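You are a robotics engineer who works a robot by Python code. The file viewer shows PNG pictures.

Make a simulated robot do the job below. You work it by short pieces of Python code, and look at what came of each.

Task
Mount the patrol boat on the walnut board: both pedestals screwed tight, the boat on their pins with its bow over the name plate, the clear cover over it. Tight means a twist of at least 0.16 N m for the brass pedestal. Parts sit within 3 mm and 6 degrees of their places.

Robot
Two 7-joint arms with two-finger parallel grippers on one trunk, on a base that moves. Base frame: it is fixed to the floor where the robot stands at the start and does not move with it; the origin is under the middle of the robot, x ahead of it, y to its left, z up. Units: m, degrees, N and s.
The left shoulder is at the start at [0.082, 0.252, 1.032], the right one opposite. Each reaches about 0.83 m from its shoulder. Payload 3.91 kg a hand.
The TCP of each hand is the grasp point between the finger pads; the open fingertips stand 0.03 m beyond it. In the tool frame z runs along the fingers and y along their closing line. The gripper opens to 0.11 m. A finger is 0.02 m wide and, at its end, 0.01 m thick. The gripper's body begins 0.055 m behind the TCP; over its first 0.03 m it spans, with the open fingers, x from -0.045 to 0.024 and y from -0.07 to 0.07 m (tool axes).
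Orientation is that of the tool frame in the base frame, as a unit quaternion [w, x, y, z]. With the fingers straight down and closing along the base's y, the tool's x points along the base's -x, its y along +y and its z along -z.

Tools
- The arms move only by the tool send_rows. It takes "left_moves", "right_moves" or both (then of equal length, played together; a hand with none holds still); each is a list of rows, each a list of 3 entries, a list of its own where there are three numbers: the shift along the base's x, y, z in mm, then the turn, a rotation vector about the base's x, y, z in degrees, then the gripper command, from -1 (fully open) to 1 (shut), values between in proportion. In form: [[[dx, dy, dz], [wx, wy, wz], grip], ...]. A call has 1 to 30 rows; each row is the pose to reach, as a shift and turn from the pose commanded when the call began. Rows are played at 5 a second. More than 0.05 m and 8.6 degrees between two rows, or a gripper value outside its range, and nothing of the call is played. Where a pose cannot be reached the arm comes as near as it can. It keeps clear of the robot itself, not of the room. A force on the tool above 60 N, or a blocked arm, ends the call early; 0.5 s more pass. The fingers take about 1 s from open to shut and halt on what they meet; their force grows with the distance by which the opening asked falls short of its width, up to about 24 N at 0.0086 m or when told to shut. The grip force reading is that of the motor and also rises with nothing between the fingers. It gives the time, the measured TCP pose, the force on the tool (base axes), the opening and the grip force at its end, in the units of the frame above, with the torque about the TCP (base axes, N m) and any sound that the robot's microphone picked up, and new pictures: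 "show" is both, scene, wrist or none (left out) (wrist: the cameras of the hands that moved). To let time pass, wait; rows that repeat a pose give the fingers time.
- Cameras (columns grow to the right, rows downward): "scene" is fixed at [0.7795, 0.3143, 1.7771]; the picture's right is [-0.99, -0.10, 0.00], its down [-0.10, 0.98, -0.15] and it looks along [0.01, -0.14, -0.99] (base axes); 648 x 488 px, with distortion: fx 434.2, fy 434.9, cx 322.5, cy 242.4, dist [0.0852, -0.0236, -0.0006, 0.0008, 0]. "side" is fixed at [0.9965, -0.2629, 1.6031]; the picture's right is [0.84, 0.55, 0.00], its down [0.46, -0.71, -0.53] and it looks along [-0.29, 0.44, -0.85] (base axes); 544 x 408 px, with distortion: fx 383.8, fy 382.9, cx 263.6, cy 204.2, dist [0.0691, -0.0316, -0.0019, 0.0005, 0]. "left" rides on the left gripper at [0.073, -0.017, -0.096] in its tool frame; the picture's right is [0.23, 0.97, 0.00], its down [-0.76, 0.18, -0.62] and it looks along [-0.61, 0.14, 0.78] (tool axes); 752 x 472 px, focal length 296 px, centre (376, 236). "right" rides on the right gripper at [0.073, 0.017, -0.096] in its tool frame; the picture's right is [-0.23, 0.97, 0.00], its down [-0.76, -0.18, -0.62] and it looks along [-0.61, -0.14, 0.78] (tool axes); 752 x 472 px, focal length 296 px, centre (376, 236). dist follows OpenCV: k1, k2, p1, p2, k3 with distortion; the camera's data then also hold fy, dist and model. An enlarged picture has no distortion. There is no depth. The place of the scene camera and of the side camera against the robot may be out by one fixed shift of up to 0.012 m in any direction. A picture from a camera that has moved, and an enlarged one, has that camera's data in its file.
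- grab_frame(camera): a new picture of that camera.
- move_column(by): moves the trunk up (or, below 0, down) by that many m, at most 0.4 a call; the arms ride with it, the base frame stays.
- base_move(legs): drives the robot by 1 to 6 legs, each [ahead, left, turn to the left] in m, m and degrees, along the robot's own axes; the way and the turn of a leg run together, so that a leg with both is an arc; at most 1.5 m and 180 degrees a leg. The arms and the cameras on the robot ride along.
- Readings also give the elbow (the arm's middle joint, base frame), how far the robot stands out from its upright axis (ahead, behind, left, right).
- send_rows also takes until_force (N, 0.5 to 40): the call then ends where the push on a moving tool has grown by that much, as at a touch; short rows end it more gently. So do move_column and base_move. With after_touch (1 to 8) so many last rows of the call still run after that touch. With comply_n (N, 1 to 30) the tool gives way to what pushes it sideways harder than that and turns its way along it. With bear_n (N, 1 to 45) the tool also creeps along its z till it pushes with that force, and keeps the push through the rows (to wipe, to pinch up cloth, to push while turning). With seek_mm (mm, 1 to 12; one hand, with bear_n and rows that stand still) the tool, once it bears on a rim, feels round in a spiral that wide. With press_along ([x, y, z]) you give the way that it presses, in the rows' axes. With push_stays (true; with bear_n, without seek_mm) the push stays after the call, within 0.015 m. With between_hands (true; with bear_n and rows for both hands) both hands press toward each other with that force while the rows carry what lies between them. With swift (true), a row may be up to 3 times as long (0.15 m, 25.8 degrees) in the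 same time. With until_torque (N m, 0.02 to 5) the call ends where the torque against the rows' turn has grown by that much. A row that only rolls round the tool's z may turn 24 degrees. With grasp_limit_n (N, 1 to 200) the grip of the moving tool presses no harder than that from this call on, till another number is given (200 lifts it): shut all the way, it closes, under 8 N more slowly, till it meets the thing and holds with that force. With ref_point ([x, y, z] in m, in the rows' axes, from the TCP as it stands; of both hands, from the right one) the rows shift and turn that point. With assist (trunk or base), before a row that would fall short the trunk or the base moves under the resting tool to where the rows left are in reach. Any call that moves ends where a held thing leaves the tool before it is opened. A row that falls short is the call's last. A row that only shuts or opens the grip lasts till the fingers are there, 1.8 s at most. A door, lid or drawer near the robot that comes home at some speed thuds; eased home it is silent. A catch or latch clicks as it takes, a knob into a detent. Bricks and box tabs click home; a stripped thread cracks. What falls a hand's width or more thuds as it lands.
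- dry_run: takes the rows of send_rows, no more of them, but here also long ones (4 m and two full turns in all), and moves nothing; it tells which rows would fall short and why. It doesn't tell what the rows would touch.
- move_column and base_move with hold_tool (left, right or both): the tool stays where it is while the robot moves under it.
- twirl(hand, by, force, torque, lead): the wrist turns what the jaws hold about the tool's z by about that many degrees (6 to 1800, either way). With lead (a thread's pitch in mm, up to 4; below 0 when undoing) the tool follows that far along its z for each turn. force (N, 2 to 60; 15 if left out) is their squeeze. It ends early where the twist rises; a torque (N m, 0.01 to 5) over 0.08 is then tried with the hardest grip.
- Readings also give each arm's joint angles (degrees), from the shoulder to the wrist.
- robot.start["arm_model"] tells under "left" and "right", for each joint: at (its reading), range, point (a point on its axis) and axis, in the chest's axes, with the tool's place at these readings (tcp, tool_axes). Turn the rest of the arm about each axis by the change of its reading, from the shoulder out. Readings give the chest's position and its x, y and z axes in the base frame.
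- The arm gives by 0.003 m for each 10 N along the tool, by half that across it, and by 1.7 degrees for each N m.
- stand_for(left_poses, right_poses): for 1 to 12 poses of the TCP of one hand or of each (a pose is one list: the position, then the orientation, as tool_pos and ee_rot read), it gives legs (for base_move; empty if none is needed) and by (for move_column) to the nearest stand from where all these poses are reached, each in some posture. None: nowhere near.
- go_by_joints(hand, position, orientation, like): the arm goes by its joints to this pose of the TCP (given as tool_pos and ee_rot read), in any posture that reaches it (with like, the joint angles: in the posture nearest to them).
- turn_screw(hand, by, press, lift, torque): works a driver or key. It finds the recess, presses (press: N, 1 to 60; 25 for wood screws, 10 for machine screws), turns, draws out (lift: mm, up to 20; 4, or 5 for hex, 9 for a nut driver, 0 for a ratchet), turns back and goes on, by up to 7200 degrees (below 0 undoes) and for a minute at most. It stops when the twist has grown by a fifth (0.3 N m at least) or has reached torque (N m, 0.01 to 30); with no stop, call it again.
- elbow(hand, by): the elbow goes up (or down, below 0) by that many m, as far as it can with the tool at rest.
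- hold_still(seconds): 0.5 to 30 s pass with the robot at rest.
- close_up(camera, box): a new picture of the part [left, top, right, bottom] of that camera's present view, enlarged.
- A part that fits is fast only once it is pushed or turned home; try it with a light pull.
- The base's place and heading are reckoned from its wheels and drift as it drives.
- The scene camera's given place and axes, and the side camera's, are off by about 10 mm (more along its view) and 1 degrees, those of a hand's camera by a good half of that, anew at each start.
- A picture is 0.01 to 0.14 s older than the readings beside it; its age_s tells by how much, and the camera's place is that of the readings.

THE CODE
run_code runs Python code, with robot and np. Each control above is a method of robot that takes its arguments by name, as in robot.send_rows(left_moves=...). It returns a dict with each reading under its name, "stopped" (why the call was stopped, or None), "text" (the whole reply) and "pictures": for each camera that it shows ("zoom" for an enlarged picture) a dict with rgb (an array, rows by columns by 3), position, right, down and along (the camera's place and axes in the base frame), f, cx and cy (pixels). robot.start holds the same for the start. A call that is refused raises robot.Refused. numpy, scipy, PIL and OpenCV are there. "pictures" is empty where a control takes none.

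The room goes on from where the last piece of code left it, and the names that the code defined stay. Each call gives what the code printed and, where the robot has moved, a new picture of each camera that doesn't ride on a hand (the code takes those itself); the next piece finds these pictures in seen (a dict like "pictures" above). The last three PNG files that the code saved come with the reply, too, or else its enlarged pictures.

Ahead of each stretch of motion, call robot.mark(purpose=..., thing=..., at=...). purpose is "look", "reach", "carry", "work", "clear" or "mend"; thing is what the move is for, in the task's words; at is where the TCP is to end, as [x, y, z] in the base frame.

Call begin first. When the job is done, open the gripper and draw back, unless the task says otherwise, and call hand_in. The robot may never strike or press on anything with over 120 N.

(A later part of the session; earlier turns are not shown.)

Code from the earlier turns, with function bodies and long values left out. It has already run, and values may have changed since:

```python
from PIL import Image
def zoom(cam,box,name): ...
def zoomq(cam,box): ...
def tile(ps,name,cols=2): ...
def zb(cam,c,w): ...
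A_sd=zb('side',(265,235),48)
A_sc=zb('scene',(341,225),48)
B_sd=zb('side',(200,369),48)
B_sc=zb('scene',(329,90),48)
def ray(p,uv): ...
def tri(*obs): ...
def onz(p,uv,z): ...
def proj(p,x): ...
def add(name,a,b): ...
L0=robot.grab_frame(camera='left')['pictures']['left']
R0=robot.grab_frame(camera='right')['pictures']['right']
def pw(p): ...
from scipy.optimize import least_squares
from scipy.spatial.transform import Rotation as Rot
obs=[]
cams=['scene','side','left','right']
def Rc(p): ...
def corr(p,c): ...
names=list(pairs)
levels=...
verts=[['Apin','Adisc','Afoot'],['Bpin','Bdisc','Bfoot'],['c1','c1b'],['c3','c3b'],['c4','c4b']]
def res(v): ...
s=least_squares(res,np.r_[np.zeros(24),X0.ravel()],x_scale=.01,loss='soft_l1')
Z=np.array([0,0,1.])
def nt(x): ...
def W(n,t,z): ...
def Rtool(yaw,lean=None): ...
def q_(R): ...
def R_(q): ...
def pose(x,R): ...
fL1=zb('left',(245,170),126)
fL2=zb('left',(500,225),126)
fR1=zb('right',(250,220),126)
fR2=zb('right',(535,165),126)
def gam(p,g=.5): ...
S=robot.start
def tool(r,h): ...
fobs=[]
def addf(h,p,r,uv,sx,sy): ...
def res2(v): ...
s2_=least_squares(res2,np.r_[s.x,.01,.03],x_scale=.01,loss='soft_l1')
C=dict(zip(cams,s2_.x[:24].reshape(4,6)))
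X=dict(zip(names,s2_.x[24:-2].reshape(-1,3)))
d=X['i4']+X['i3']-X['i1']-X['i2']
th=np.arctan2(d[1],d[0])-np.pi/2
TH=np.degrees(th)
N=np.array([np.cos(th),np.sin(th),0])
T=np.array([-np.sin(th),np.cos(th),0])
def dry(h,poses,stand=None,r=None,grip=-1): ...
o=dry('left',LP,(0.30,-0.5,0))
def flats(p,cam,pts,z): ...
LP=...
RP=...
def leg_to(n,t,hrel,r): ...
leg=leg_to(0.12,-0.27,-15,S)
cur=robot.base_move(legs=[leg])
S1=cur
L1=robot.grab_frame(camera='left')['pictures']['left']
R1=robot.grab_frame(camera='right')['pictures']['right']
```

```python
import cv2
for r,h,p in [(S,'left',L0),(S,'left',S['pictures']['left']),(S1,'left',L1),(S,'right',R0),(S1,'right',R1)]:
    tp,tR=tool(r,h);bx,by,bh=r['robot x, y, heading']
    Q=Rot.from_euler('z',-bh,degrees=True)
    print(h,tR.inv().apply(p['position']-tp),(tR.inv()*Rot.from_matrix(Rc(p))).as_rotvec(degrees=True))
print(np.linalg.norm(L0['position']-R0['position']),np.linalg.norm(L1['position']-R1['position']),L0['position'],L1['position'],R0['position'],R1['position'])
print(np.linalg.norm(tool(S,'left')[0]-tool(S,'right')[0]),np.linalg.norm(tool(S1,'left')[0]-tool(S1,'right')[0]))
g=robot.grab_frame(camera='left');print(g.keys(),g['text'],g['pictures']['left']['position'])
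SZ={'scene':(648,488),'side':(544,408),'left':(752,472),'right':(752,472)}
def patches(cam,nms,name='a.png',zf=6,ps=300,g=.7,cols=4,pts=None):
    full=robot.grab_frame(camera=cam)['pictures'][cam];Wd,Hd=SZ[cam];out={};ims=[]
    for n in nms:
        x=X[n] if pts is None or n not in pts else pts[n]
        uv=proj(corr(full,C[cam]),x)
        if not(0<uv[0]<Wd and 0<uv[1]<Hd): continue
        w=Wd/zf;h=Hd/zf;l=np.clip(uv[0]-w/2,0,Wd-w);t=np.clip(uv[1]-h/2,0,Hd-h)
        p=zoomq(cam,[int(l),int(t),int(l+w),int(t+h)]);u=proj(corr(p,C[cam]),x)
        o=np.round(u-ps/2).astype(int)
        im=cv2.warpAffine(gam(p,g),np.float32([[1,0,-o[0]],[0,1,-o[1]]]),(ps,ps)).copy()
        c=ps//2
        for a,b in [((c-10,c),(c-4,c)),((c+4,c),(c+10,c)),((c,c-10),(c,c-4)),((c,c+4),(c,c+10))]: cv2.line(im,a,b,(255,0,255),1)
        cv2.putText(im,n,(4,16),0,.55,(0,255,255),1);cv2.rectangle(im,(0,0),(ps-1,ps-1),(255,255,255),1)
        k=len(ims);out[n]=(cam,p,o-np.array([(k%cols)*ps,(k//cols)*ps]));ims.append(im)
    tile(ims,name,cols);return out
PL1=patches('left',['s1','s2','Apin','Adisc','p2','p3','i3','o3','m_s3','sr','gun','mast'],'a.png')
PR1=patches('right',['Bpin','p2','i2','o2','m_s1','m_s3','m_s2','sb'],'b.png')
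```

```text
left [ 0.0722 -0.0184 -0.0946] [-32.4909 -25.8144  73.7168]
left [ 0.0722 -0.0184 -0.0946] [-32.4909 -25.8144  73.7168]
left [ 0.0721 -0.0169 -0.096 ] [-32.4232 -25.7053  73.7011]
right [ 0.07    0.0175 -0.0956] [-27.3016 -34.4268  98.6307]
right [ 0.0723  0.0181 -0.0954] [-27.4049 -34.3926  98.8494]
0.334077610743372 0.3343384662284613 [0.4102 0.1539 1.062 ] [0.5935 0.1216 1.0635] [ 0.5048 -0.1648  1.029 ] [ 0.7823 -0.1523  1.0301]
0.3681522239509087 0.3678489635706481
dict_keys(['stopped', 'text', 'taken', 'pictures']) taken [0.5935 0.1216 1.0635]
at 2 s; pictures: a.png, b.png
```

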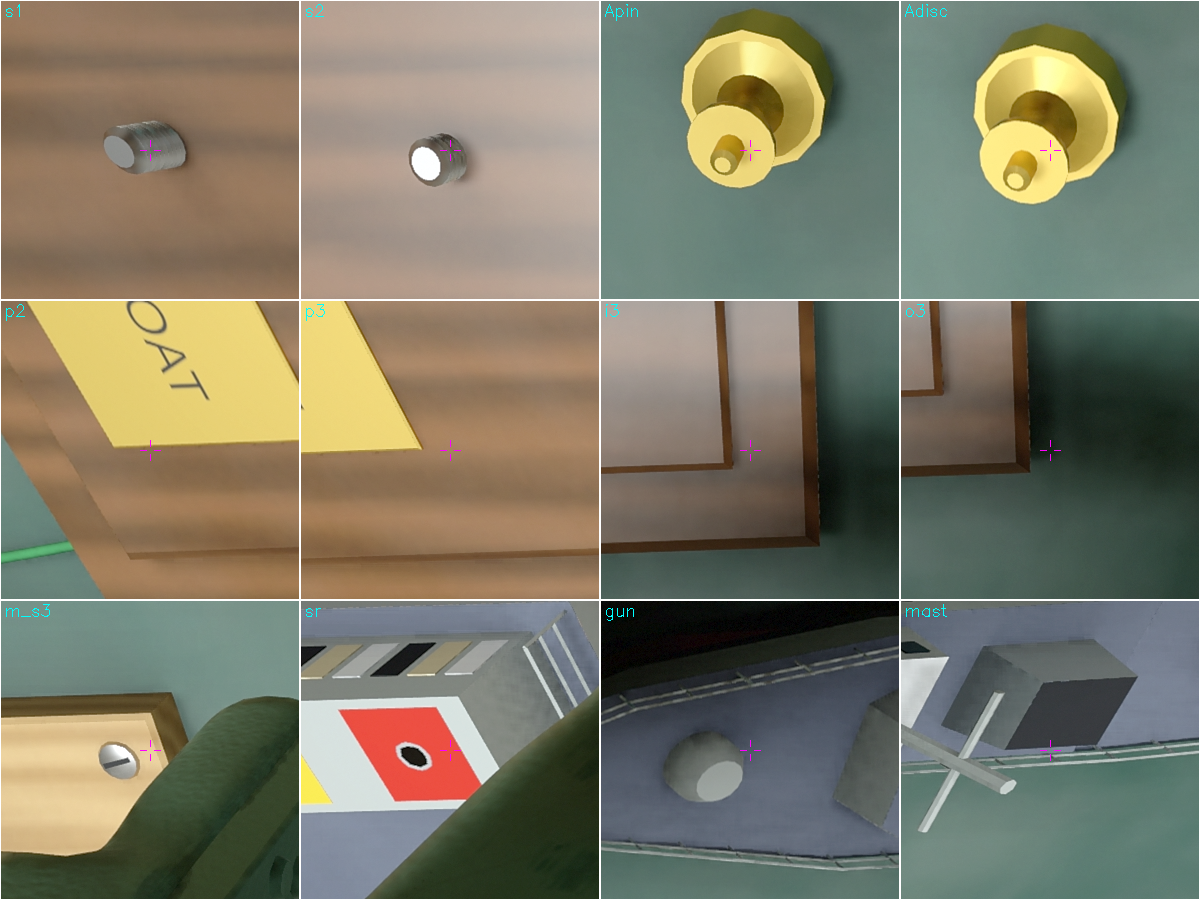

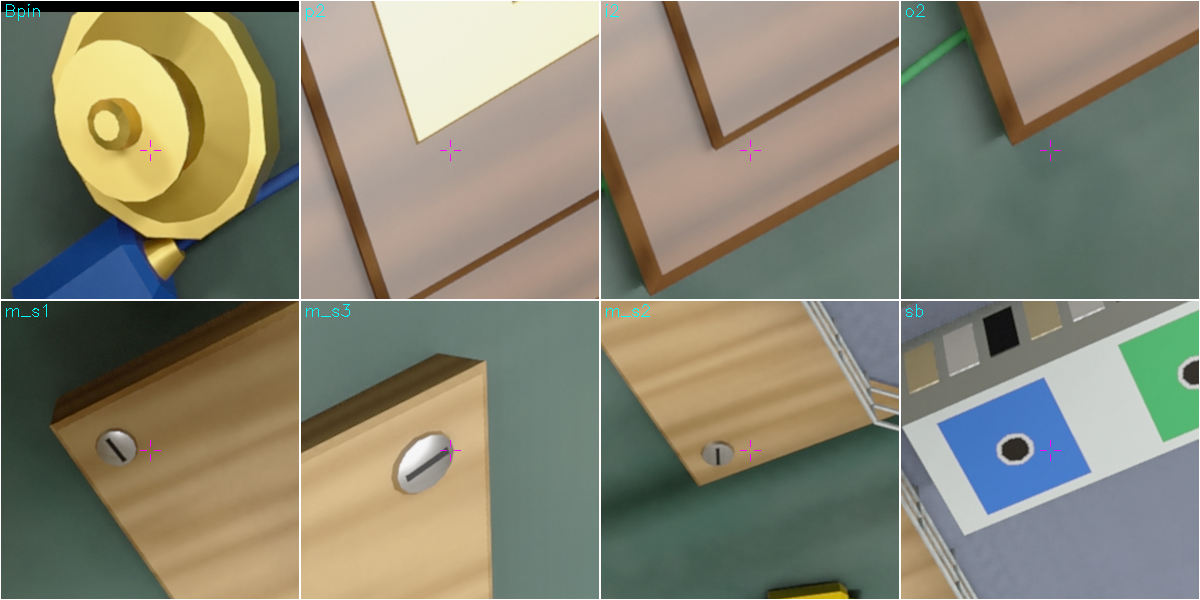

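```python
def nrm(p,uv): return np.array([(uv[0]-p['cx'])/p['f'],(uv[1]-p['cy'])/p.get('fy',p['f'])])
VW={}  # views
def mkview(vid,cam,p,r=None,ep=1):
    VW[vid]=dict(cam=cam,cp=np.array(p['position'],float),cR=Rot.from_matrix(Rc(p)),ep=ep)
    if r is not None: VW[vid]['tp'],VW[vid]['tR']=tool(r,cam)
mkview('scene','scene',A_sc,ep=0);mkview('side','side',A_sd,ep=0);mkview('left','left',L0,S,0);mkview('right','right',R0,S,0)
OB=[(n,c,nrm(p,uv),sg/p['f']*(2 if n[0] in 'io' or n in('bow','st_a','st_b','m_end1','m_end2') else 1)) for n,c,p,uv,sg,e in obs]
FO=[(h,nrm(p,uv),2./p['f'],sx,sy*.055) for h,p,_,op,uv,sx,sy in fobs]
EP=1
def addp(vid,P,dct,r=None,sg=1.5):
    for n,uv in dct.items():
        k=n
        if isinstance(n,tuple): k,n=n
        cam,p,o=P[k]
        if vid not in VW: mkview(vid,cam,p,r or cur,EP)
        OB.append((n,vid,nrm(p,np.array(uv)+o),sg/p['f']*(2 if n[0] in 'io' else 1)))
addp('L1',PL1,{'s1':(119,152),'s2':(425.5,161),'Apin':(722,165),'Adisc':(1024,162),('Adisc','Afoot'):(1046.5,114),'p2':(114,447),'p3':(421,449),'i3':(733,468),'o3':(1030,472),'m_s3':(117,764),'sr':(413,756),'gun':(719.5,781),'mast':(1007.5,787)})
addp('R1',PR1,{'Bpin':(106,126),('Bpin','Bdisc'):(121.5,121),'p2':(417,143),'i2':(716,149),'o2':(1013,145),'m_s1':(116,449),'m_s3':(427,464),'m_s2':(717.5,455),'sb':(1015,449)})
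NOM={'left':np.array([.073,-.017,-.096]),'right':np.array([.073,.017,-.096])}
HE={};VP={}
extra=lambda X:[]
def BA():
    global X,C,N,T,TH,HE,VP,SOL
    nms=list(X);ix={n:i for i,n in enumerate(nms)};vs=list(VW);iv={v:i for i,v in enumerate(vs)}
    NR={h:Rot.concatenate([v['tR'].inv()*v['cR'] for v in VW.values() if v['cam']==h]).mean() for h in NOM}
    hs=['left','right'];P0=[];R0_=[];hid=[]
    for v in VW.values():
        if 'tp' in v:
            Rm=Rot.concatenate([v['tR'],v['cR']*NR[v['cam']].inv()]).mean()
            P0.append((v['tp']+v['cp']-Rm.apply(NOM[v['cam']]))/2);R0_.append(Rm);hid.append(hs.index(v['cam']))
        else: P0.append(v['cp']);R0_.append(v['cR']);hid.append(2)
    P0=np.array(P0);R0_=Rot.concatenate(R0_);hid=np.array(hid);eps=np.array([v['ep'] for v in VW.values()])
    sv=np.where((hid==2)[:,None],[.011]*3+[np.radians(.7)]*3,[.0008]*3+[np.radians(.1)]*3)
    oi=np.array([ix[o[0]] for o in OB]);ov=np.array([iv[o[1]] for o in OB]);ou=np.array([o[2] for o in OB]);os_=np.array([o[3] for o in OB])[:,None]
    fh=np.array([hs.index(f[0]) for f in FO]);fu=np.array([f[1] for f in FO]);fs_=np.array([f[2] for f in FO])[:,None];fx=np.array([f[3] for f in FO]);fy=np.array([f[4] for f in FO])
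    nv=len(vs);NRs=Rot.concatenate([NR['left'],NR['right'],Rot.identity()]);NP=np.array([NOM['left'],NOM['right'],[0,0,0]])
    def unpack(v):
        he=np.vstack([v[:12].reshape(2,6),np.zeros(6)]);w=v[12:14];e=np.vstack([v[14:14+3*EP].reshape(EP,3),np.zeros(3)]);k=14+3*EP
        dv=v[k:k+6*nv].reshape(nv,6);Xs=v[k+6*nv:].reshape(-1,3)
        ER=Rot.from_rotvec(np.outer(e[eps,2],Z));piv=np.array([.3,-.15,0])
        tp=ER.apply(P0-piv)+piv+np.c_[e[eps,:2],np.zeros(nv)]+dv[:,:3];tR=ER*R0_*Rot.from_rotvec(dv[:,3:])
        hp=NP+he[:,:3];hR=NRs*Rot.from_rotvec(he[:,3:])
        return he,w,e,dv,Xs,tp,tR,hp,hR,tp+tR.apply(hp[hid]),tR*hR[hid]
    def f(v):
        he,w,e,dv,Xs,tp,tR,hp,hR,cp,cR=unpack(v)
        q=cR[ov].inv().apply(Xs[oi]-cp[ov]);r=[((q[:,:2]/q[:,2:]-ou)/os_).ravel()]
        q=hR[fh].inv().apply(np.c_[fx*w[0],fy,np.full(len(fh),w[1])]-hp[fh]);r.append(((q[:,:2]/q[:,2:]-fu)/fs_).ravel())
        r+=[(dv/sv).ravel(),(he[:2]/([.005]*3+[np.radians(.4)]*3)).ravel(),(w-[.01,.03])/[.001,.0005],(e/[.01,.01,.02]).ravel()]
        for l in levels: z=Xs[[ix[n] for n in l],2];r.append((z-z.mean())/.0002)
        for l in verts: z=Xs[[ix[n] for n in l],:2];r.append(((z-z.mean(0))/.0001).ravel())
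        r.append(((Xs-X00)/.1).ravel());r.append(np.array(extra(dict(zip(nms,Xs))),float))
        return np.concatenate(r)
    X00=np.array([X[n] for n in nms])
    s=least_squares(f,np.r_[np.zeros(12),.0096,.03,np.zeros(3*EP+6*nv),X00.ravel()],x_scale=.01,max_nfev=30)
    s=least_squares(f,s.x,x_scale=.01,loss='soft_l1',f_scale=2,max_nfev=60);SOL=s
    he,w,e,dv,Xs,tp,tR,hp,hR,cp,cR=unpack(s.x);X=dict(zip(nms,Xs))
    for i,h in enumerate(hs):
        HE[h]=(hp[i],hR[i]);C[h]=np.r_[NR[h].inv().apply(he[i,:3]),he[i,3:]]
    for c in ['scene','side']:
        i=iv[c];C[c]=np.r_[VW[c]['cR'].inv().apply(cp[i]-VW[c]['cp']),(VW[c]['cR'].inv()*cR[i]).as_rotvec()]
    VP={v:(tp[i],tR[i],cp[i],cR[i]) for v,i in iv.items()}
    d=X['s2']-X['s1'];d2=X['i4']+X['i3']-X['i1']-X['i2'];th=(np.arctan2(d[1],d[0])+np.arctan2(d2[1],d2[0]))/2-np.pi/2;TH=np.degrees(th)
    N=np.array([np.cos(th),np.sin(th),0]);T=np.array([-np.sin(th),np.cos(th),0])
    rr=np.linalg.norm(s.fun[:2*len(OB)].reshape(-1,2),axis=1)
    print('cost',round(s.cost,1),'TH',round(TH,2),'w',w,'he',he[:2,:3]*1000,np.degrees(he[:2,3:]),'ep',e[:-1],'bad',[(OB[i][0],OB[i][1],round(rr[i],1)) for i in np.where(rr>3)[0]])
BA()
def show(ns):
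    for n in ns: print(n,nt(X[n]))
show(['Apin','Adisc','Afoot','Bfoot','s1','s2','o1','i1','i3','p1','bow','st_a','st_b','mast','c1','c3','c3b'])
for v in ['L1','R1']: print(v,VP[v][0],VW[v]['tp'],(VP[v][1]*Rtool(0).inv()).as_rotvec(degrees=True))
```

```text
cost 33.3 TH 33.39 w [0.0096 0.03  ] he [[-2.5816 -1.848  -1.6699]
 [-9.3772 -6.3842  8.7435]] [[ 0.0789  0.121  -0.0134]
 [ 0.0974  0.2413  0.0005]] ep [[ 0.0012  0.0014 -0.012 ]] bad []
Apin [ 0.6957 -0.314   0.7589]
Adisc [ 0.6957 -0.314   0.7514]
Afoot [ 0.6957 -0.314   0.7292]
Bfoot [ 0.5549 -0.628   0.7294]
s1 [ 0.5864 -0.4501  0.7496]
s2 [ 0.5862 -0.3301  0.7496]
o1 [ 0.5227 -0.5512  0.7308]
i1 [ 0.5369 -0.5359  0.7374]
i3 [ 0.6355 -0.2436  0.7374]
p1 [ 0.5545 -0.5257  0.7392]
bow [ 0.7156 -0.073   0.7454]
st_a [0.6885 0.1789 0.7515]
st_b [0.726  0.1795 0.7515]
mast [0.712  0.0504 0.7971]
c1 [ 0.9045 -0.6217  0.8428]
c3 [ 1.0111 -0.3211  0.8428]
c3b [ 1.0111 -0.3211  0.7165]
L1 [0.6569 0.1604 0.9675] [0.6568 0.1603 0.9676] [-0.0192 -0.0576 18.3196]
R1 [ 0.857 -0.146  0.934] [ 0.8566 -0.1468  0.9347] [-0.0607 -0.0096 18.3431]
at 2 s; pictures: none, as the robot has not moved
```

```python
from scipy.spatial.transform import Slerp
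from scipy.ndimage import gaussian_filter1d
CMD={'left':[VP['L1'][0].copy(),VP['L1'][1],-1.],'right':[VP['R1'][0].copy(),VP['R1'][1],-1.]}
def G(op): return float(1-2*op/.11)
def plan(h,wps,grip=None,step=.03,astep=7.,n=None,smooth=.06,gspan=(0,.8)):
    p0,R0,g0=CMD[h];P=[p0]+[np.array(w[0]) for w in wps];Rs=[R0]
    for w in wps: Rs.append(w[1] if len(w)>1 and w[1] is not None else Rs[-1])
    L=np.cumsum([0]+[max(np.linalg.norm(P[i+1]-P[i])/step,np.degrees((Rs[i+1]*Rs[i].inv()).magnitude())/astep,1e-3) for i in range(len(wps))])
    u=np.linspace(0,L[-1],401);Pd=np.array([np.interp(u,L,np.array(P)[:,k]) for k in range(3)]).T
    if len(wps)>1 and smooth:
        ext=np.vstack([2*Pd[0]-Pd[:0:-1],Pd,2*Pd[-1]-Pd[-2::-1]]);Pd=gaussian_filter1d(ext,smooth*400,axis=0)[400:801]
    n=n or int(min(30,np.ceil(L[-1])+2))
    v=np.minimum(1,np.minimum(np.arange(1,n+1),np.arange(n,0,-1))/2.5);sv=np.minimum(np.cumsum(v)/v.sum(),1)
    sl=Slerp(L,Rot.concatenate(Rs));g1=g0 if grip is None else grip;rows=[]
    for i,s_ in enumerate(sv):
        x=np.array([np.interp(s_*L[-1],u,Pd[:,k]) for k in range(3)]);R=sl(s_*L[-1])
        a=np.clip(((i+1)/n-gspan[0])/(gspan[1]-gspan[0]),0,1)
        rows.append([[float(q) for q in (x-p0)*1000],[float(q) for q in (R*R0.inv()).as_rotvec(degrees=True)],float(g0+(g1-g0)*a)])
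    return rows
def brief(r,hs):
    print('t',r.get('time'),'stopped',r['stopped'],{k:v for k,v in r.items() if k not in S and k!='pictures'})
    for h in hs:
        tp,tR=tool(r,h);print(h,'nt',nt(tp),'cmd',nt(CMD[h][0]),'rot',(tR*Rtool(TH).inv()).as_rotvec(degrees=True).round(1),'F',nt(np.array(r[h+'_ft_force'])).round(1),'M',nt(np.array(r[h+'_torque'])).round(3),'op',r[h+'_opening'],r[h+'_gripper_force'],'q',r[h+'_joint angles'])
def send(rows,**kw):
    global cur
    cur=robot.send_rows(**{h+'_moves':v for h,v in rows.items()},**kw)
    for h,v in rows.items():
        if cur['stopped'] or any(k in kw for k in('bear_n','comply_n')):
            tp,tR=tool(cur,h);CMD[h]=[tp,tR,v[-1][2]]
        else: CMD[h]=[CMD[h][0]+np.array(v[-1][0])/1000,Rot.from_rotvec(v[-1][1],degrees=True)*CMD[h][1],v[-1][2]]
    brief(cur,rows);return cur
def mark(p,thing,at): robot.mark(purpose=p,thing=thing,at=[float(v) for v in at])
def at(x,z): return np.array([x[0],x[1],z])
tg=at(X['Afoot'],.805)
mark('reach','brass pedestal',at(X['Afoot'],.7485))
send({'left':plan('left',[(at(X['Afoot'],.86),Rtool(TH-15.6)),(tg,)],G(.052))})
PL2=patches('left',['Apin','Adisc','Afoot','m_s3','sr','bow','c4b','c3b'],'a.png',zf=3)
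L2=robot.grab_frame(camera='left')['pictures']['left'];tile([L2],'b.png',1)
```

```text
t 4.7 stopped None {"left joints allow a turn about the tool's z of": [50.0, -300.0]}
left nt [ 0.695  -0.3164  0.8046] cmd [ 0.6957 -0.314   0.805 ] rot [ -0.1   0.2 -15.2] F [0.  0.6 0.3] M [ 0.006 -0.028  0.03 ] op 0.0533 0.0 q [116.4, 24.1, -85.2, 87.0, -96.9, 91.5, -117.8]
at 5 s; pictures: scene, side, a.png, b.png
```

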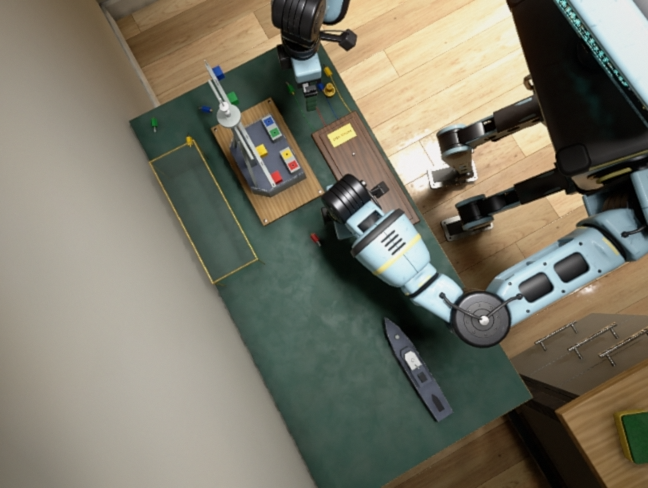

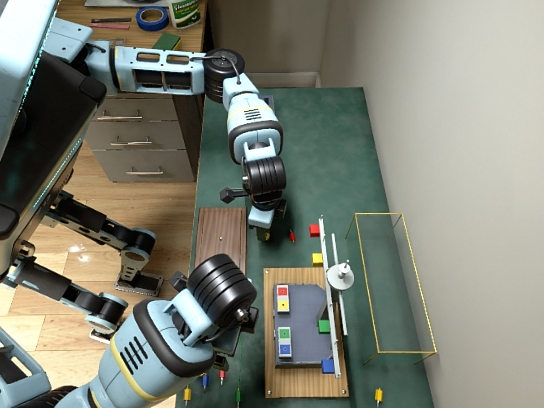

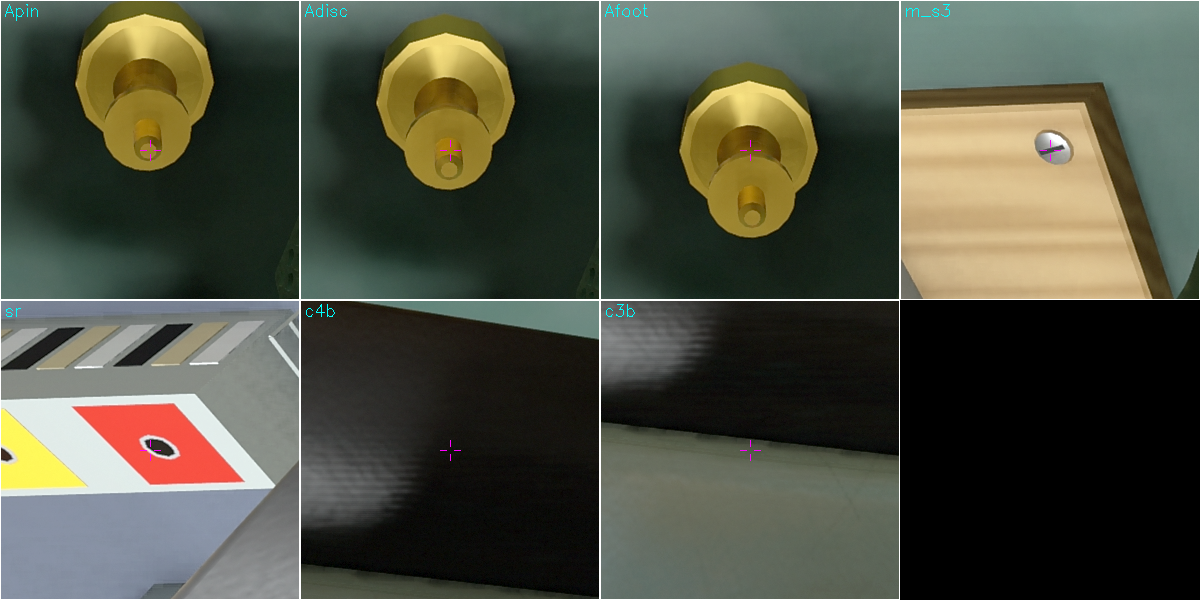

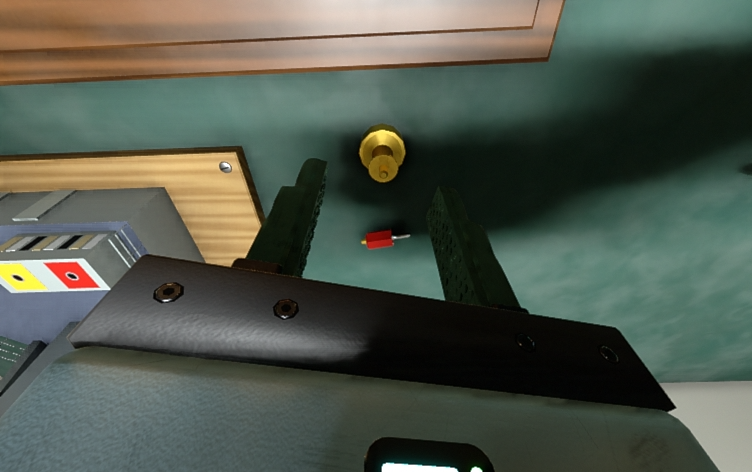

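```python
addp('L2',PL2,{'Apin':(148.5,151),'Adisc':(448,148.5),'Afoot':(748.5,147.5),'m_s3':(1052,749-600+0),'sr':(159.5,447)},sg=1.)
BA()
def intool(vid,x): return VP[vid][1].inv().apply(x-VP[vid][0])
print(nt(VP['L2'][0]),intool('L2',X['Afoot']),intool('L2',X['Apin']));show(['Afoot','Apin','s2'])
```

```text
cost 37.6 TH 33.42 w [0.0096 0.03  ] he [[-2.5595 -1.8672 -1.6714]
 [-9.4293 -6.3403  8.7332]] [[ 0.0526  0.1142 -0.0418]
 [ 0.1143  0.2226 -0.0142]] ep [[ 0.0011  0.0009 -0.0115]] bad []
[ 0.696  -0.3167  0.8046] [0.0009 0.0018 0.0758] [0.0009 0.0019 0.0459]
Afoot [ 0.6953 -0.3145  0.7288]
Apin [ 0.6954 -0.3145  0.7587]
s2 [ 0.5858 -0.3306  0.7493]
at 5 s; pictures: none, as the robot has not moved
```

```python
def aim(h,vid,x): return CMD[h][0]+np.array(x)-VP[vid][0]
send({'left':plan('left',[(aim('left','L2',at(X['Afoot'],.7485)),)],step=.02)})
PL3=patches('left',['Apin','Adisc','Afoot','m_s3'],'a.png',zf=3,g=.6)
```

```text
t 6.1 stopped None {"left joints allow a turn about the tool's z of": [50.0, -300.0]}
left nt [ 0.6952 -0.3146  0.7493] cmd [ 0.6949 -0.3122  0.7489] rot [ -0.1   0.1 -15.2] F [-0.2 -0.6  1.4] M [-0.064 -0.006  0.02 ] op 0.0533 0.1 q [111.6, 24.0, -87.6, 85.5, -100.9, 86.6, -118.7]
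at 6 s; pictures: scene, side, a.png
```

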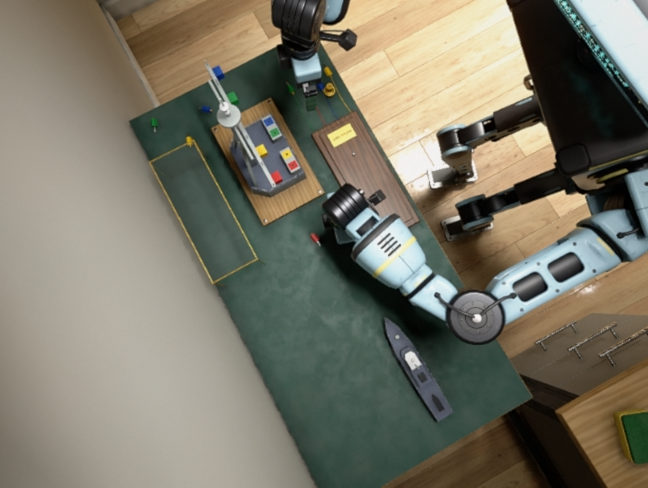

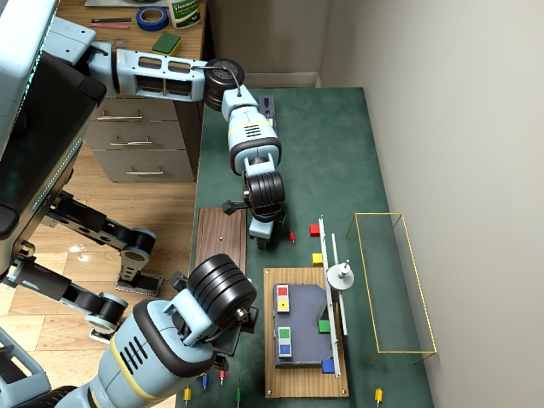

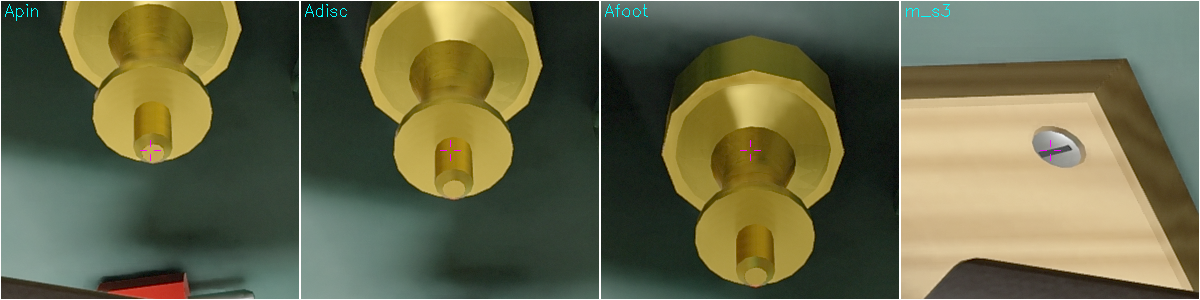

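```python
addp('L3',PL3,{'Apin':(153,153.5),'Adisc':(453.5,150),'Afoot':(752.5,149),'m_s3':(1056,151)},sg=1.)
BA()
off=intool('L3',X['Afoot']);print(nt(VP['L3'][0]),off,intool('L3',X['Apin']));show(['Afoot','Apin','s2'])
if abs(off[0])<.0008 and abs(off[1])<.0015:
    send({'left':[[[0,0,0],[0,0,0],1]]})
    if .022<cur['left_opening']<.03:
        ztab=X['Afoot'][2]-.014;dzA=VP['L3'][0][2]-ztab;print('dz',dzA)
        tg=at(X['s2'],X['s2'][2]+dzA+.022)
        mark('carry','brass pedestal',at(X['s2'],X['s2'][2]+dzA))
        p0=CMD['left'][0]
        send({'left':plan('left',[(p0+[0,0,.05],Rtool(TH-8)),(aim('left','L3',tg),Rtool(TH+75))],step=.025,astep=8)})
        PL4=patches('left',['s2','i3','i4','o3','o4','gun','mast','c4b'],'a.png',zf=4,g=.6)
        L4=robot.grab_frame(camera='left')['pictures']['left'];tile([gam(L4,.7)],'b.png',1)
```

```text
cost 41.9 TH 33.44 w [0.0096 0.03  ] he [[-2.5019 -1.9314 -1.6253]
 [-9.4481 -6.3436  8.7242]] [[ 0.0496  0.1026 -0.0777]
 [ 0.1228  0.2225 -0.0186]] ep [[ 0.0011  0.0007 -0.0112]] bad []
[ 0.6957 -0.3144  0.7494] [ 0.0005 -0.0006  0.0209] [ 0.0004 -0.0006 -0.0094]
Afoot [ 0.6951 -0.3149  0.7285]
Apin [ 0.6952 -0.3149  0.7589]
s2 [ 0.5855 -0.3309  0.7492]
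t 6.9 stopped None {'left_mean force': [-0.17, 0.79, 2.91], 'right_mean force': [-0.06, -0.09, -0.43], "left joints allow a turn about the tool's z of": [50.0, -300.0]}
left nt [ 0.6946 -0.3148  0.7496] cmd [ 0.6948 -0.3125  0.7489] rot [ -0.    0.1 -15.3] F [-0.3 -0.5  3. ] M [ 0.044 -0.005 -0.02 ] op 0.0262 24.2 q [111.6, 24.1, -87.6, 85.7, -101.0, 86.5, -118.6]
dz 0.03488847929348382
t 10.3 stopped None {"left joints allow a turn about the tool's z of": [160.0, -180.0]}
left nt [ 0.5847 -0.3307  0.8056] cmd [ 0.5846 -0.329   0.8056] rot [ 0.2 -0.2 75.2] F [ 0.4 -0.1 -0.4] M [0.017 0.025 0.03 ] op 0.0262 24.0 q [111.2, 23.9, -81.9, 108.0, -100.2, 96.4, -7.0]
at 10 s; pictures: scene, side, a.png, b.png
```

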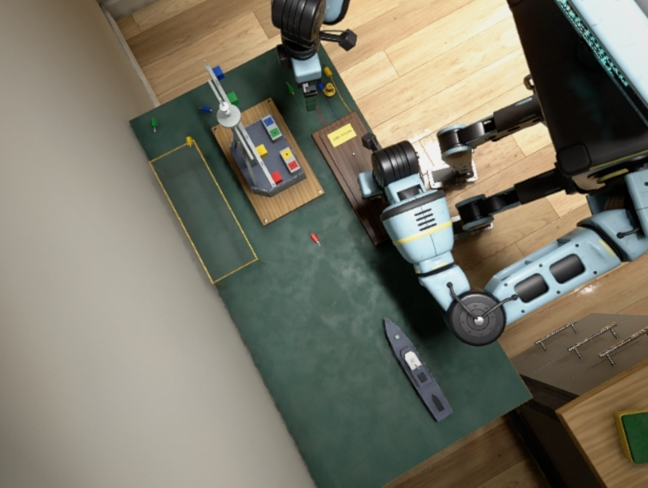

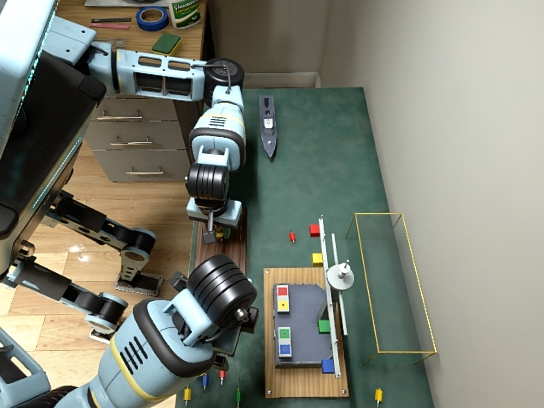

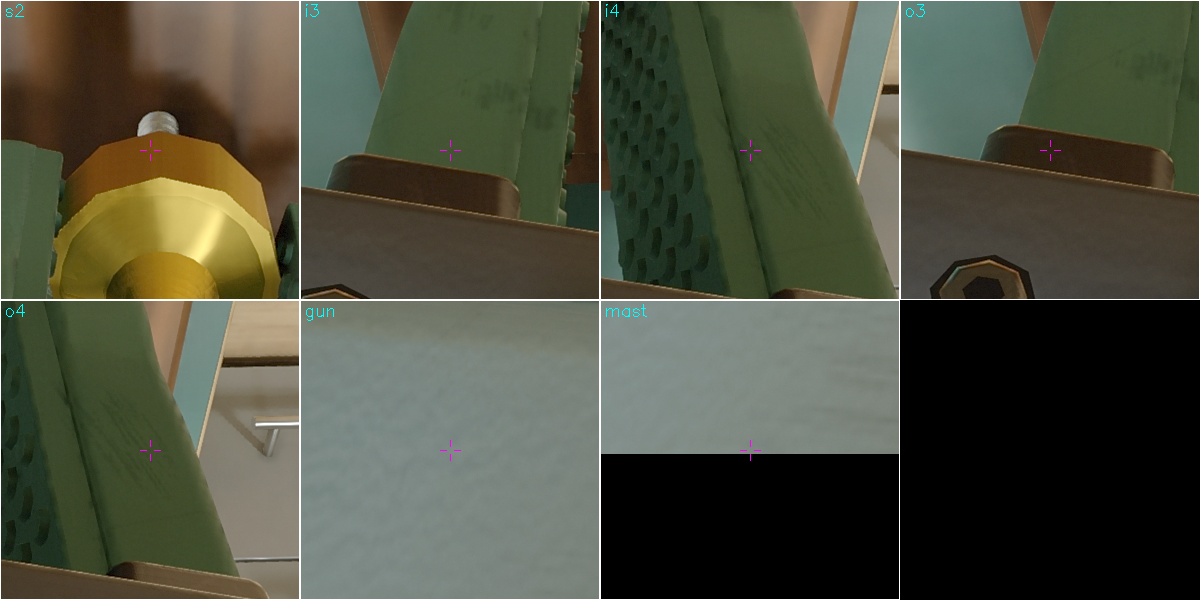

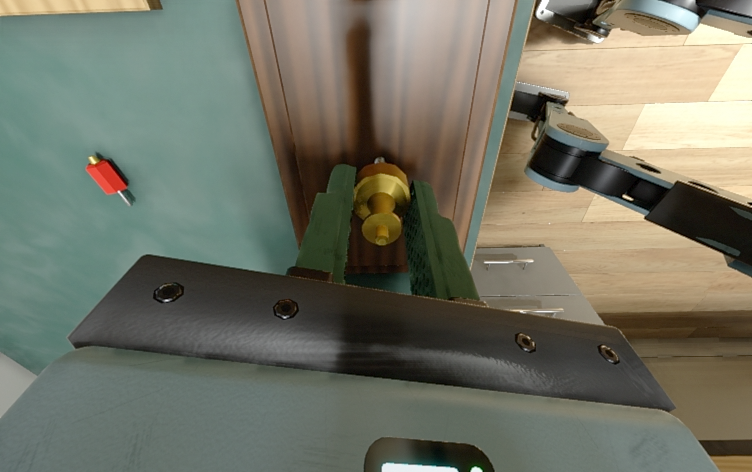

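```python
def tproj(h,p,x):
    q=HE[h][1].inv().apply(np.array(x)-HE[h][0]);return np.stack([p['cx']+p['f']*q[...,0]/q[...,2],p['cy']+p['f']*q[...,1]/q[...,2]],-1)
def tray(h,p,uv): return HE[h][0],HE[h][1].apply(np.r_[nrm(p,uv),1])
def tz(h,p,uv,z,k=2):
    o,d=tray(h,p,uv);return o+d*(z-o[k])/d[k]
def circ(c,r): a=np.linspace(0,2*np.pi,60);return np.array(c)+r*np.c_[np.cos(a),np.sin(a),0*a]
def draw(im,uv,col=(255,0,255)): cv2.polylines(im,[np.round(np.array(uv)*16).astype(np.int32)],False,col,1,cv2.LINE_AA,4)
def pedview(h,dz,ztcp,name='a.png'):
    p=zb(h,(381,200) if h=='left' else (385,205),160);im=gam(p,.6).copy()
    for z,r in [(dz-.014,.014),(dz-.0366,.008),(dz-.044,.0012)]: draw(im,tproj(h,p,circ([0,0,z],r)),(0,255,255))
    for z in [X['s2'][2],X['s2'][2]-.011]: draw(im,tproj(h,p,circ([0,0,ztcp-z],.003)))
    Image.fromarray(cv2.resize(im,None,fx=2,fy=2)).save(name);return p
pv=pedview('left',dzA,.8056)
print(nt(corr(L4,C['left'])['position']-tool(cur,'left')[1].apply(HE['left'][0])))
```

```text
[ 0.5849 -0.3299  0.8038]
at 10 s; pictures: a.png
```

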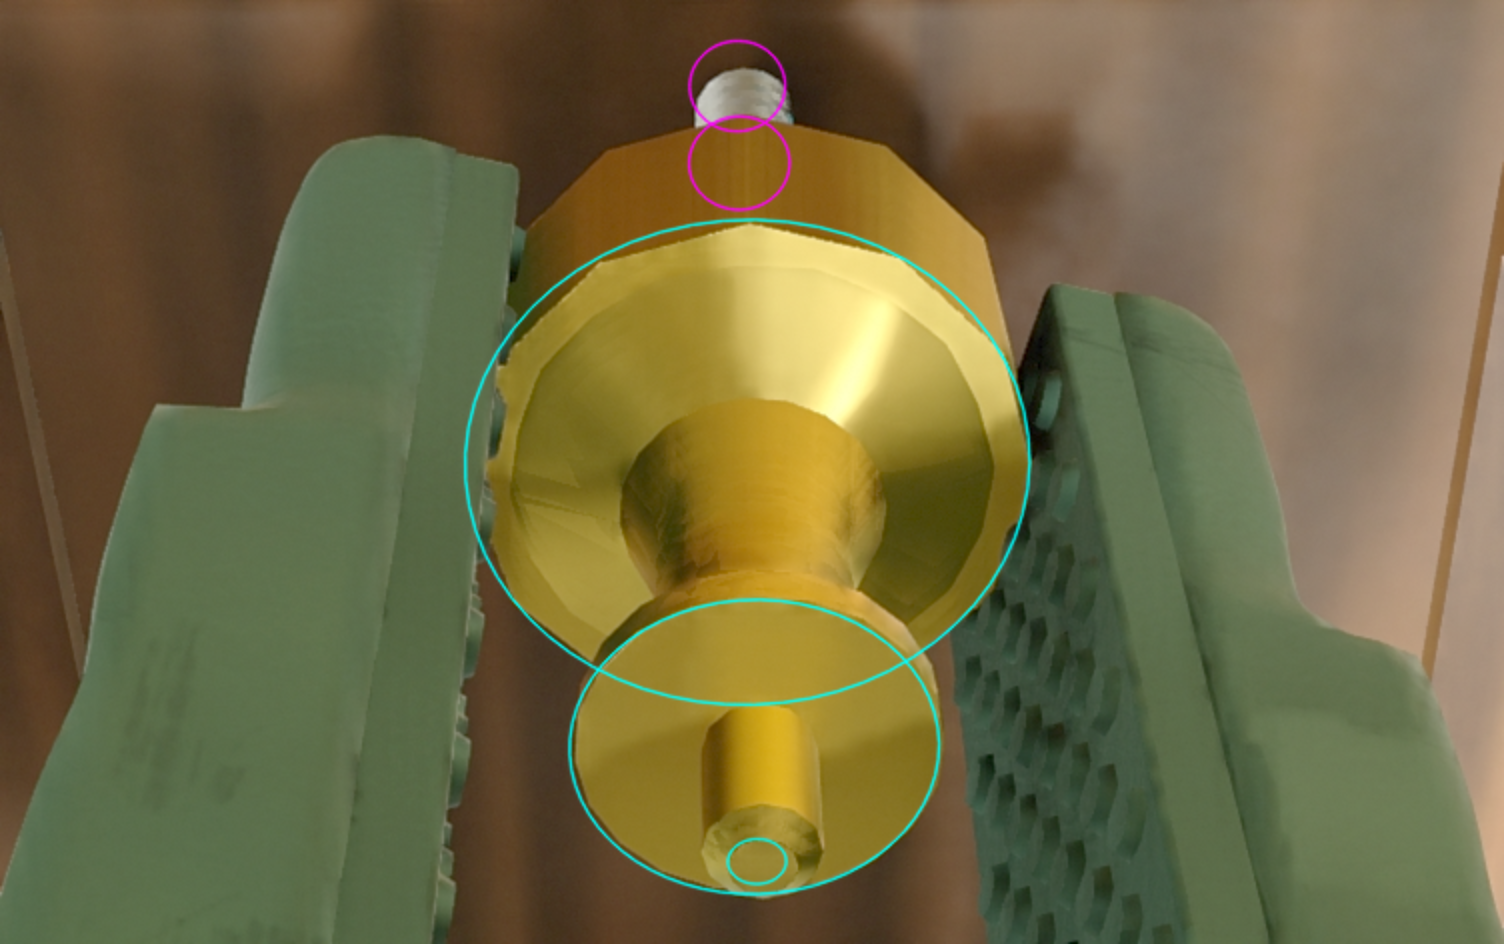

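```python
q=corr(L4,C['left']);X['plug']=onz(q,(106,176),.728);X['mc']=onz(q,(163,8),.7148)
Pa=patches('left',['plug','mc'],'a.png',zf=4,ps=400);Pb=patches('scene',['plug','s1'],'b.png',zf=12,ps=400);Pc=patches('side',['plug','mc'],'c.png',zf=12,ps=400)
```

```text
at 10 s; pictures: a.png, b.png, c.png
```

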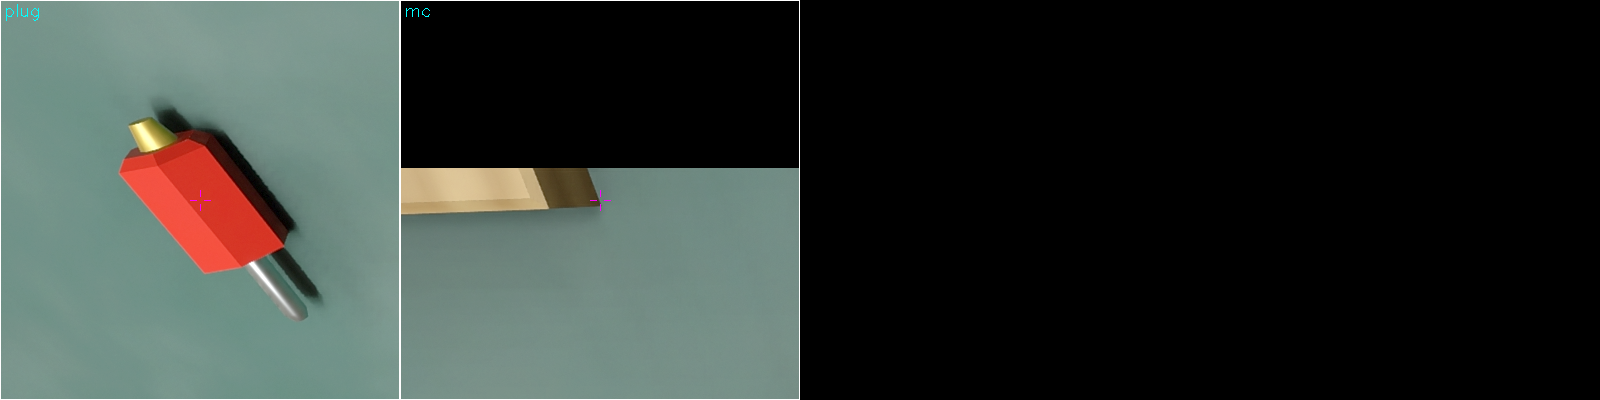

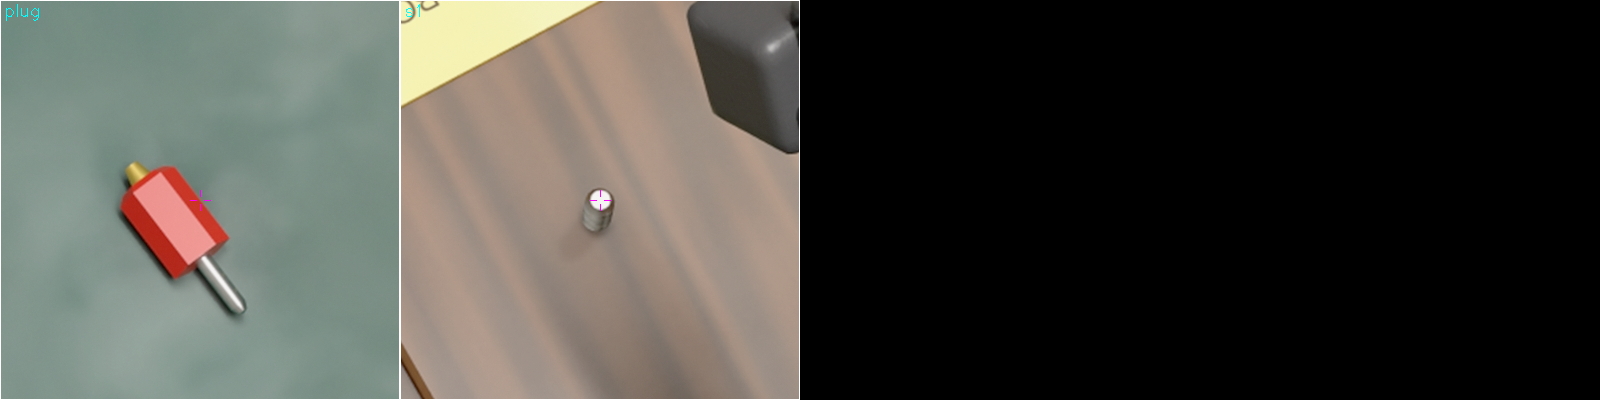

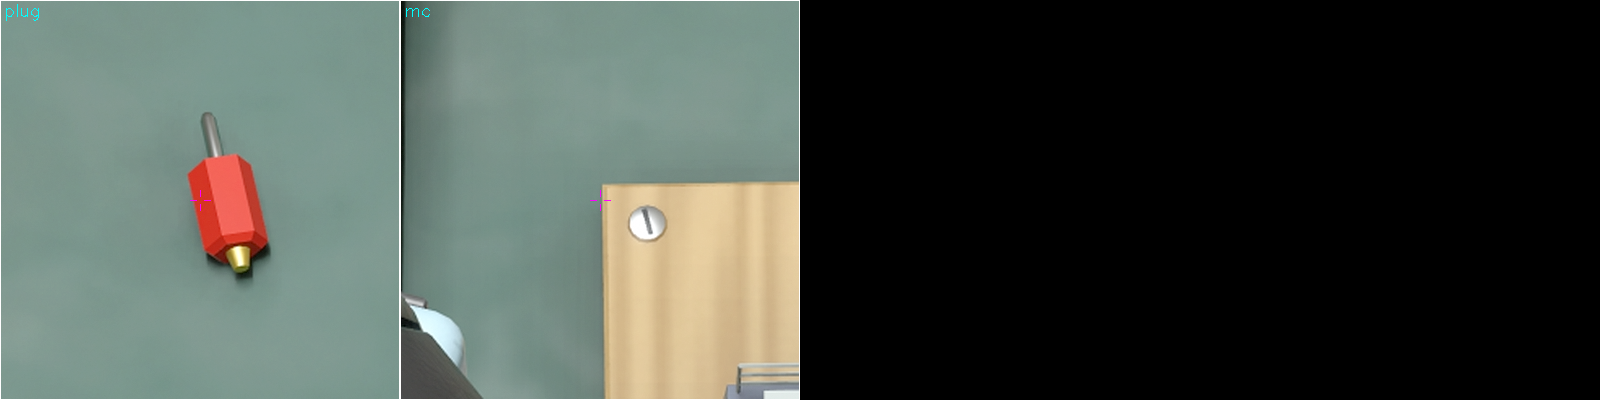

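```python
for k in ['g1','g2','g3','g4']: X[k]=X['plug'].copy()
del X['plug']
addp('L4',Pa,{('plug','g1'):(119,173),('plug','g2'):(157,166),('plug','g3'):(242,266),('plug','g4'):(205,273),'mc':(601,206)})
addp('scene',Pb,{('plug','g1'):(133,191),('plug','g2'):(160,172),('plug','g3'):(215,245),('plug','g4'):(188,265)})
addp('side',Pc,{('plug','g1'):(253,230),('plug','g2'):(222,236),('plug','g3'):(206,160),('plug','g4'):(237,154)})
addp('L2',PL2,{('m_s3','mc'):(1102,82)});addp('L3',PL3,{('m_s3','mc'):(1128,59)});addp('L1',PL1,{('m_s3','mc'):(172,693)});addp('R1',PR1,{('m_s3','mc'):(437,353)})
BA();show(['mc','g1','g3','s2','Afoot']);print(nt(VP['L4'][0]),intool('L4',X['s2']),nt(X['s2']-VP['L4'][0]))
for hh in [.009,.010,.011]: print(hh,tz('left',pv,(372,57),VP['L4'][0][2]-X['s2'][2]+hh))
```

```text
cost 46.1 TH 33.46 w [0.0096 0.03  ] he [[-2.6562 -1.8998 -1.7846]
 [-9.4883 -6.3863  8.6845]] [[ 0.1369  0.0787 -0.0677]
 [ 0.1497  0.235  -0.0221]] ep [[ 0.0011  0.0007 -0.0109]] bad []
mc [ 0.6915 -0.4045  0.7172]
g1 [ 0.7714 -0.3268  0.7296]
g3 [ 0.7623 -0.3093  0.7289]
s2 [ 0.5852 -0.3307  0.7495]
Afoot [ 0.6946 -0.3147  0.7288]
[ 0.5857 -0.3319  0.8045] [-0.0008  0.0009  0.055 ] [-0.0006  0.0012 -0.055 ]
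0.009 [-0.0002  0.0005  0.064 ]
0.01 [-0.0006  0.0006  0.065 ]
0.011 [-0.0011  0.0008  0.066 ]
at 10 s; pictures: none, as the robot has not moved
```

```python
rows=plan('left',[(aim('left','L4',at(X['s2'],.792)),),(aim('left','L4',at(X['s2'],.773)),)],step=.0025,smooth=0)
send({'left':rows},until_force=3)
print(cur['text'])
pv2=pedview('left',dzA,cur['left_tool_pos'][2])
```

```text
t 14.1 stopped stopped in row 15 (left hand): the force on the tool changed by as much as was asked; the commanded pose now lies on the row's line, as far along as the tool got {"left joints allow a turn about the tool's z of": [160.0, -180.0], 'stopped in row 15 (left hand)': "the force on the tool changed by as much as was asked; the commanded pose now lies on the row's line, as far along as the tool got"}
left nt [ 0.5838 -0.3295  0.7757] cmd [ 0.5838 -0.3295  0.7757] rot [ 0.1  0.  75.2] F [ 0.9 -0.3  0.8] M [-0.025  0.017  0.   ] op 0.0262 23.8 q [108.5, 24.2, -83.8, 107.4, -103.5, 94.0, -7.8]
time: 14.1
left_tool_pos: [0.6687, 0.0469, 0.7757]
left_ee_rot: [0.0, 0.812, -0.583, -0.001]
left_ft_force: [0.9, 0.2, 0.8]
left_torque: [-0.03, 0.0, 0.0]
left_opening: 0.0262
left_gripper_force: 23.8
left_joint angles: [108.5, 24.2, -83.8, 107.4, -103.5, 94.0, -7.8]
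left_elbow: [0.5029, 0.3086, 0.9508]
right_tool_pos: [0.8584, -0.1467, 0.9341]
right_ee_rot: [0.0, -0.16, 0.987, -0.001]
right_ft_force: [0.0, -0.5, 0.3]
right_torque: [-0.01, 0.01, 0.03]
right_opening: 0.1099
right_gripper_force: 0.0
right_joint angles: [114.6, 28.8, -59.5, 86.5, 79.3, -115.1, 53.2]
right_elbow: [0.7401, -0.4037, 1.0003]
left joints allow a turn about the tool's z of: [160.0, -180.0]
trunk travel left (down, up): [-0.293, 0.221]
robot x, y, heading: [0.2517, -0.1561, 18.5]
stands out: [0.628, 0.317, 0.422, 0.47]
chest position: [0.315, -0.1363, 1.044]
chest axes: [[0.7868, 0.2621, -0.5587], [-0.3161, 0.9487, 0.0], [0.5301, 0.1766, 0.8293]]
stopped in row 15 (left hand): the force on the tool changed by as much as was asked; the commanded pose now lies on the row's line, as far along as the tool got
at 14 s; pictures: scene, side, a.png
```

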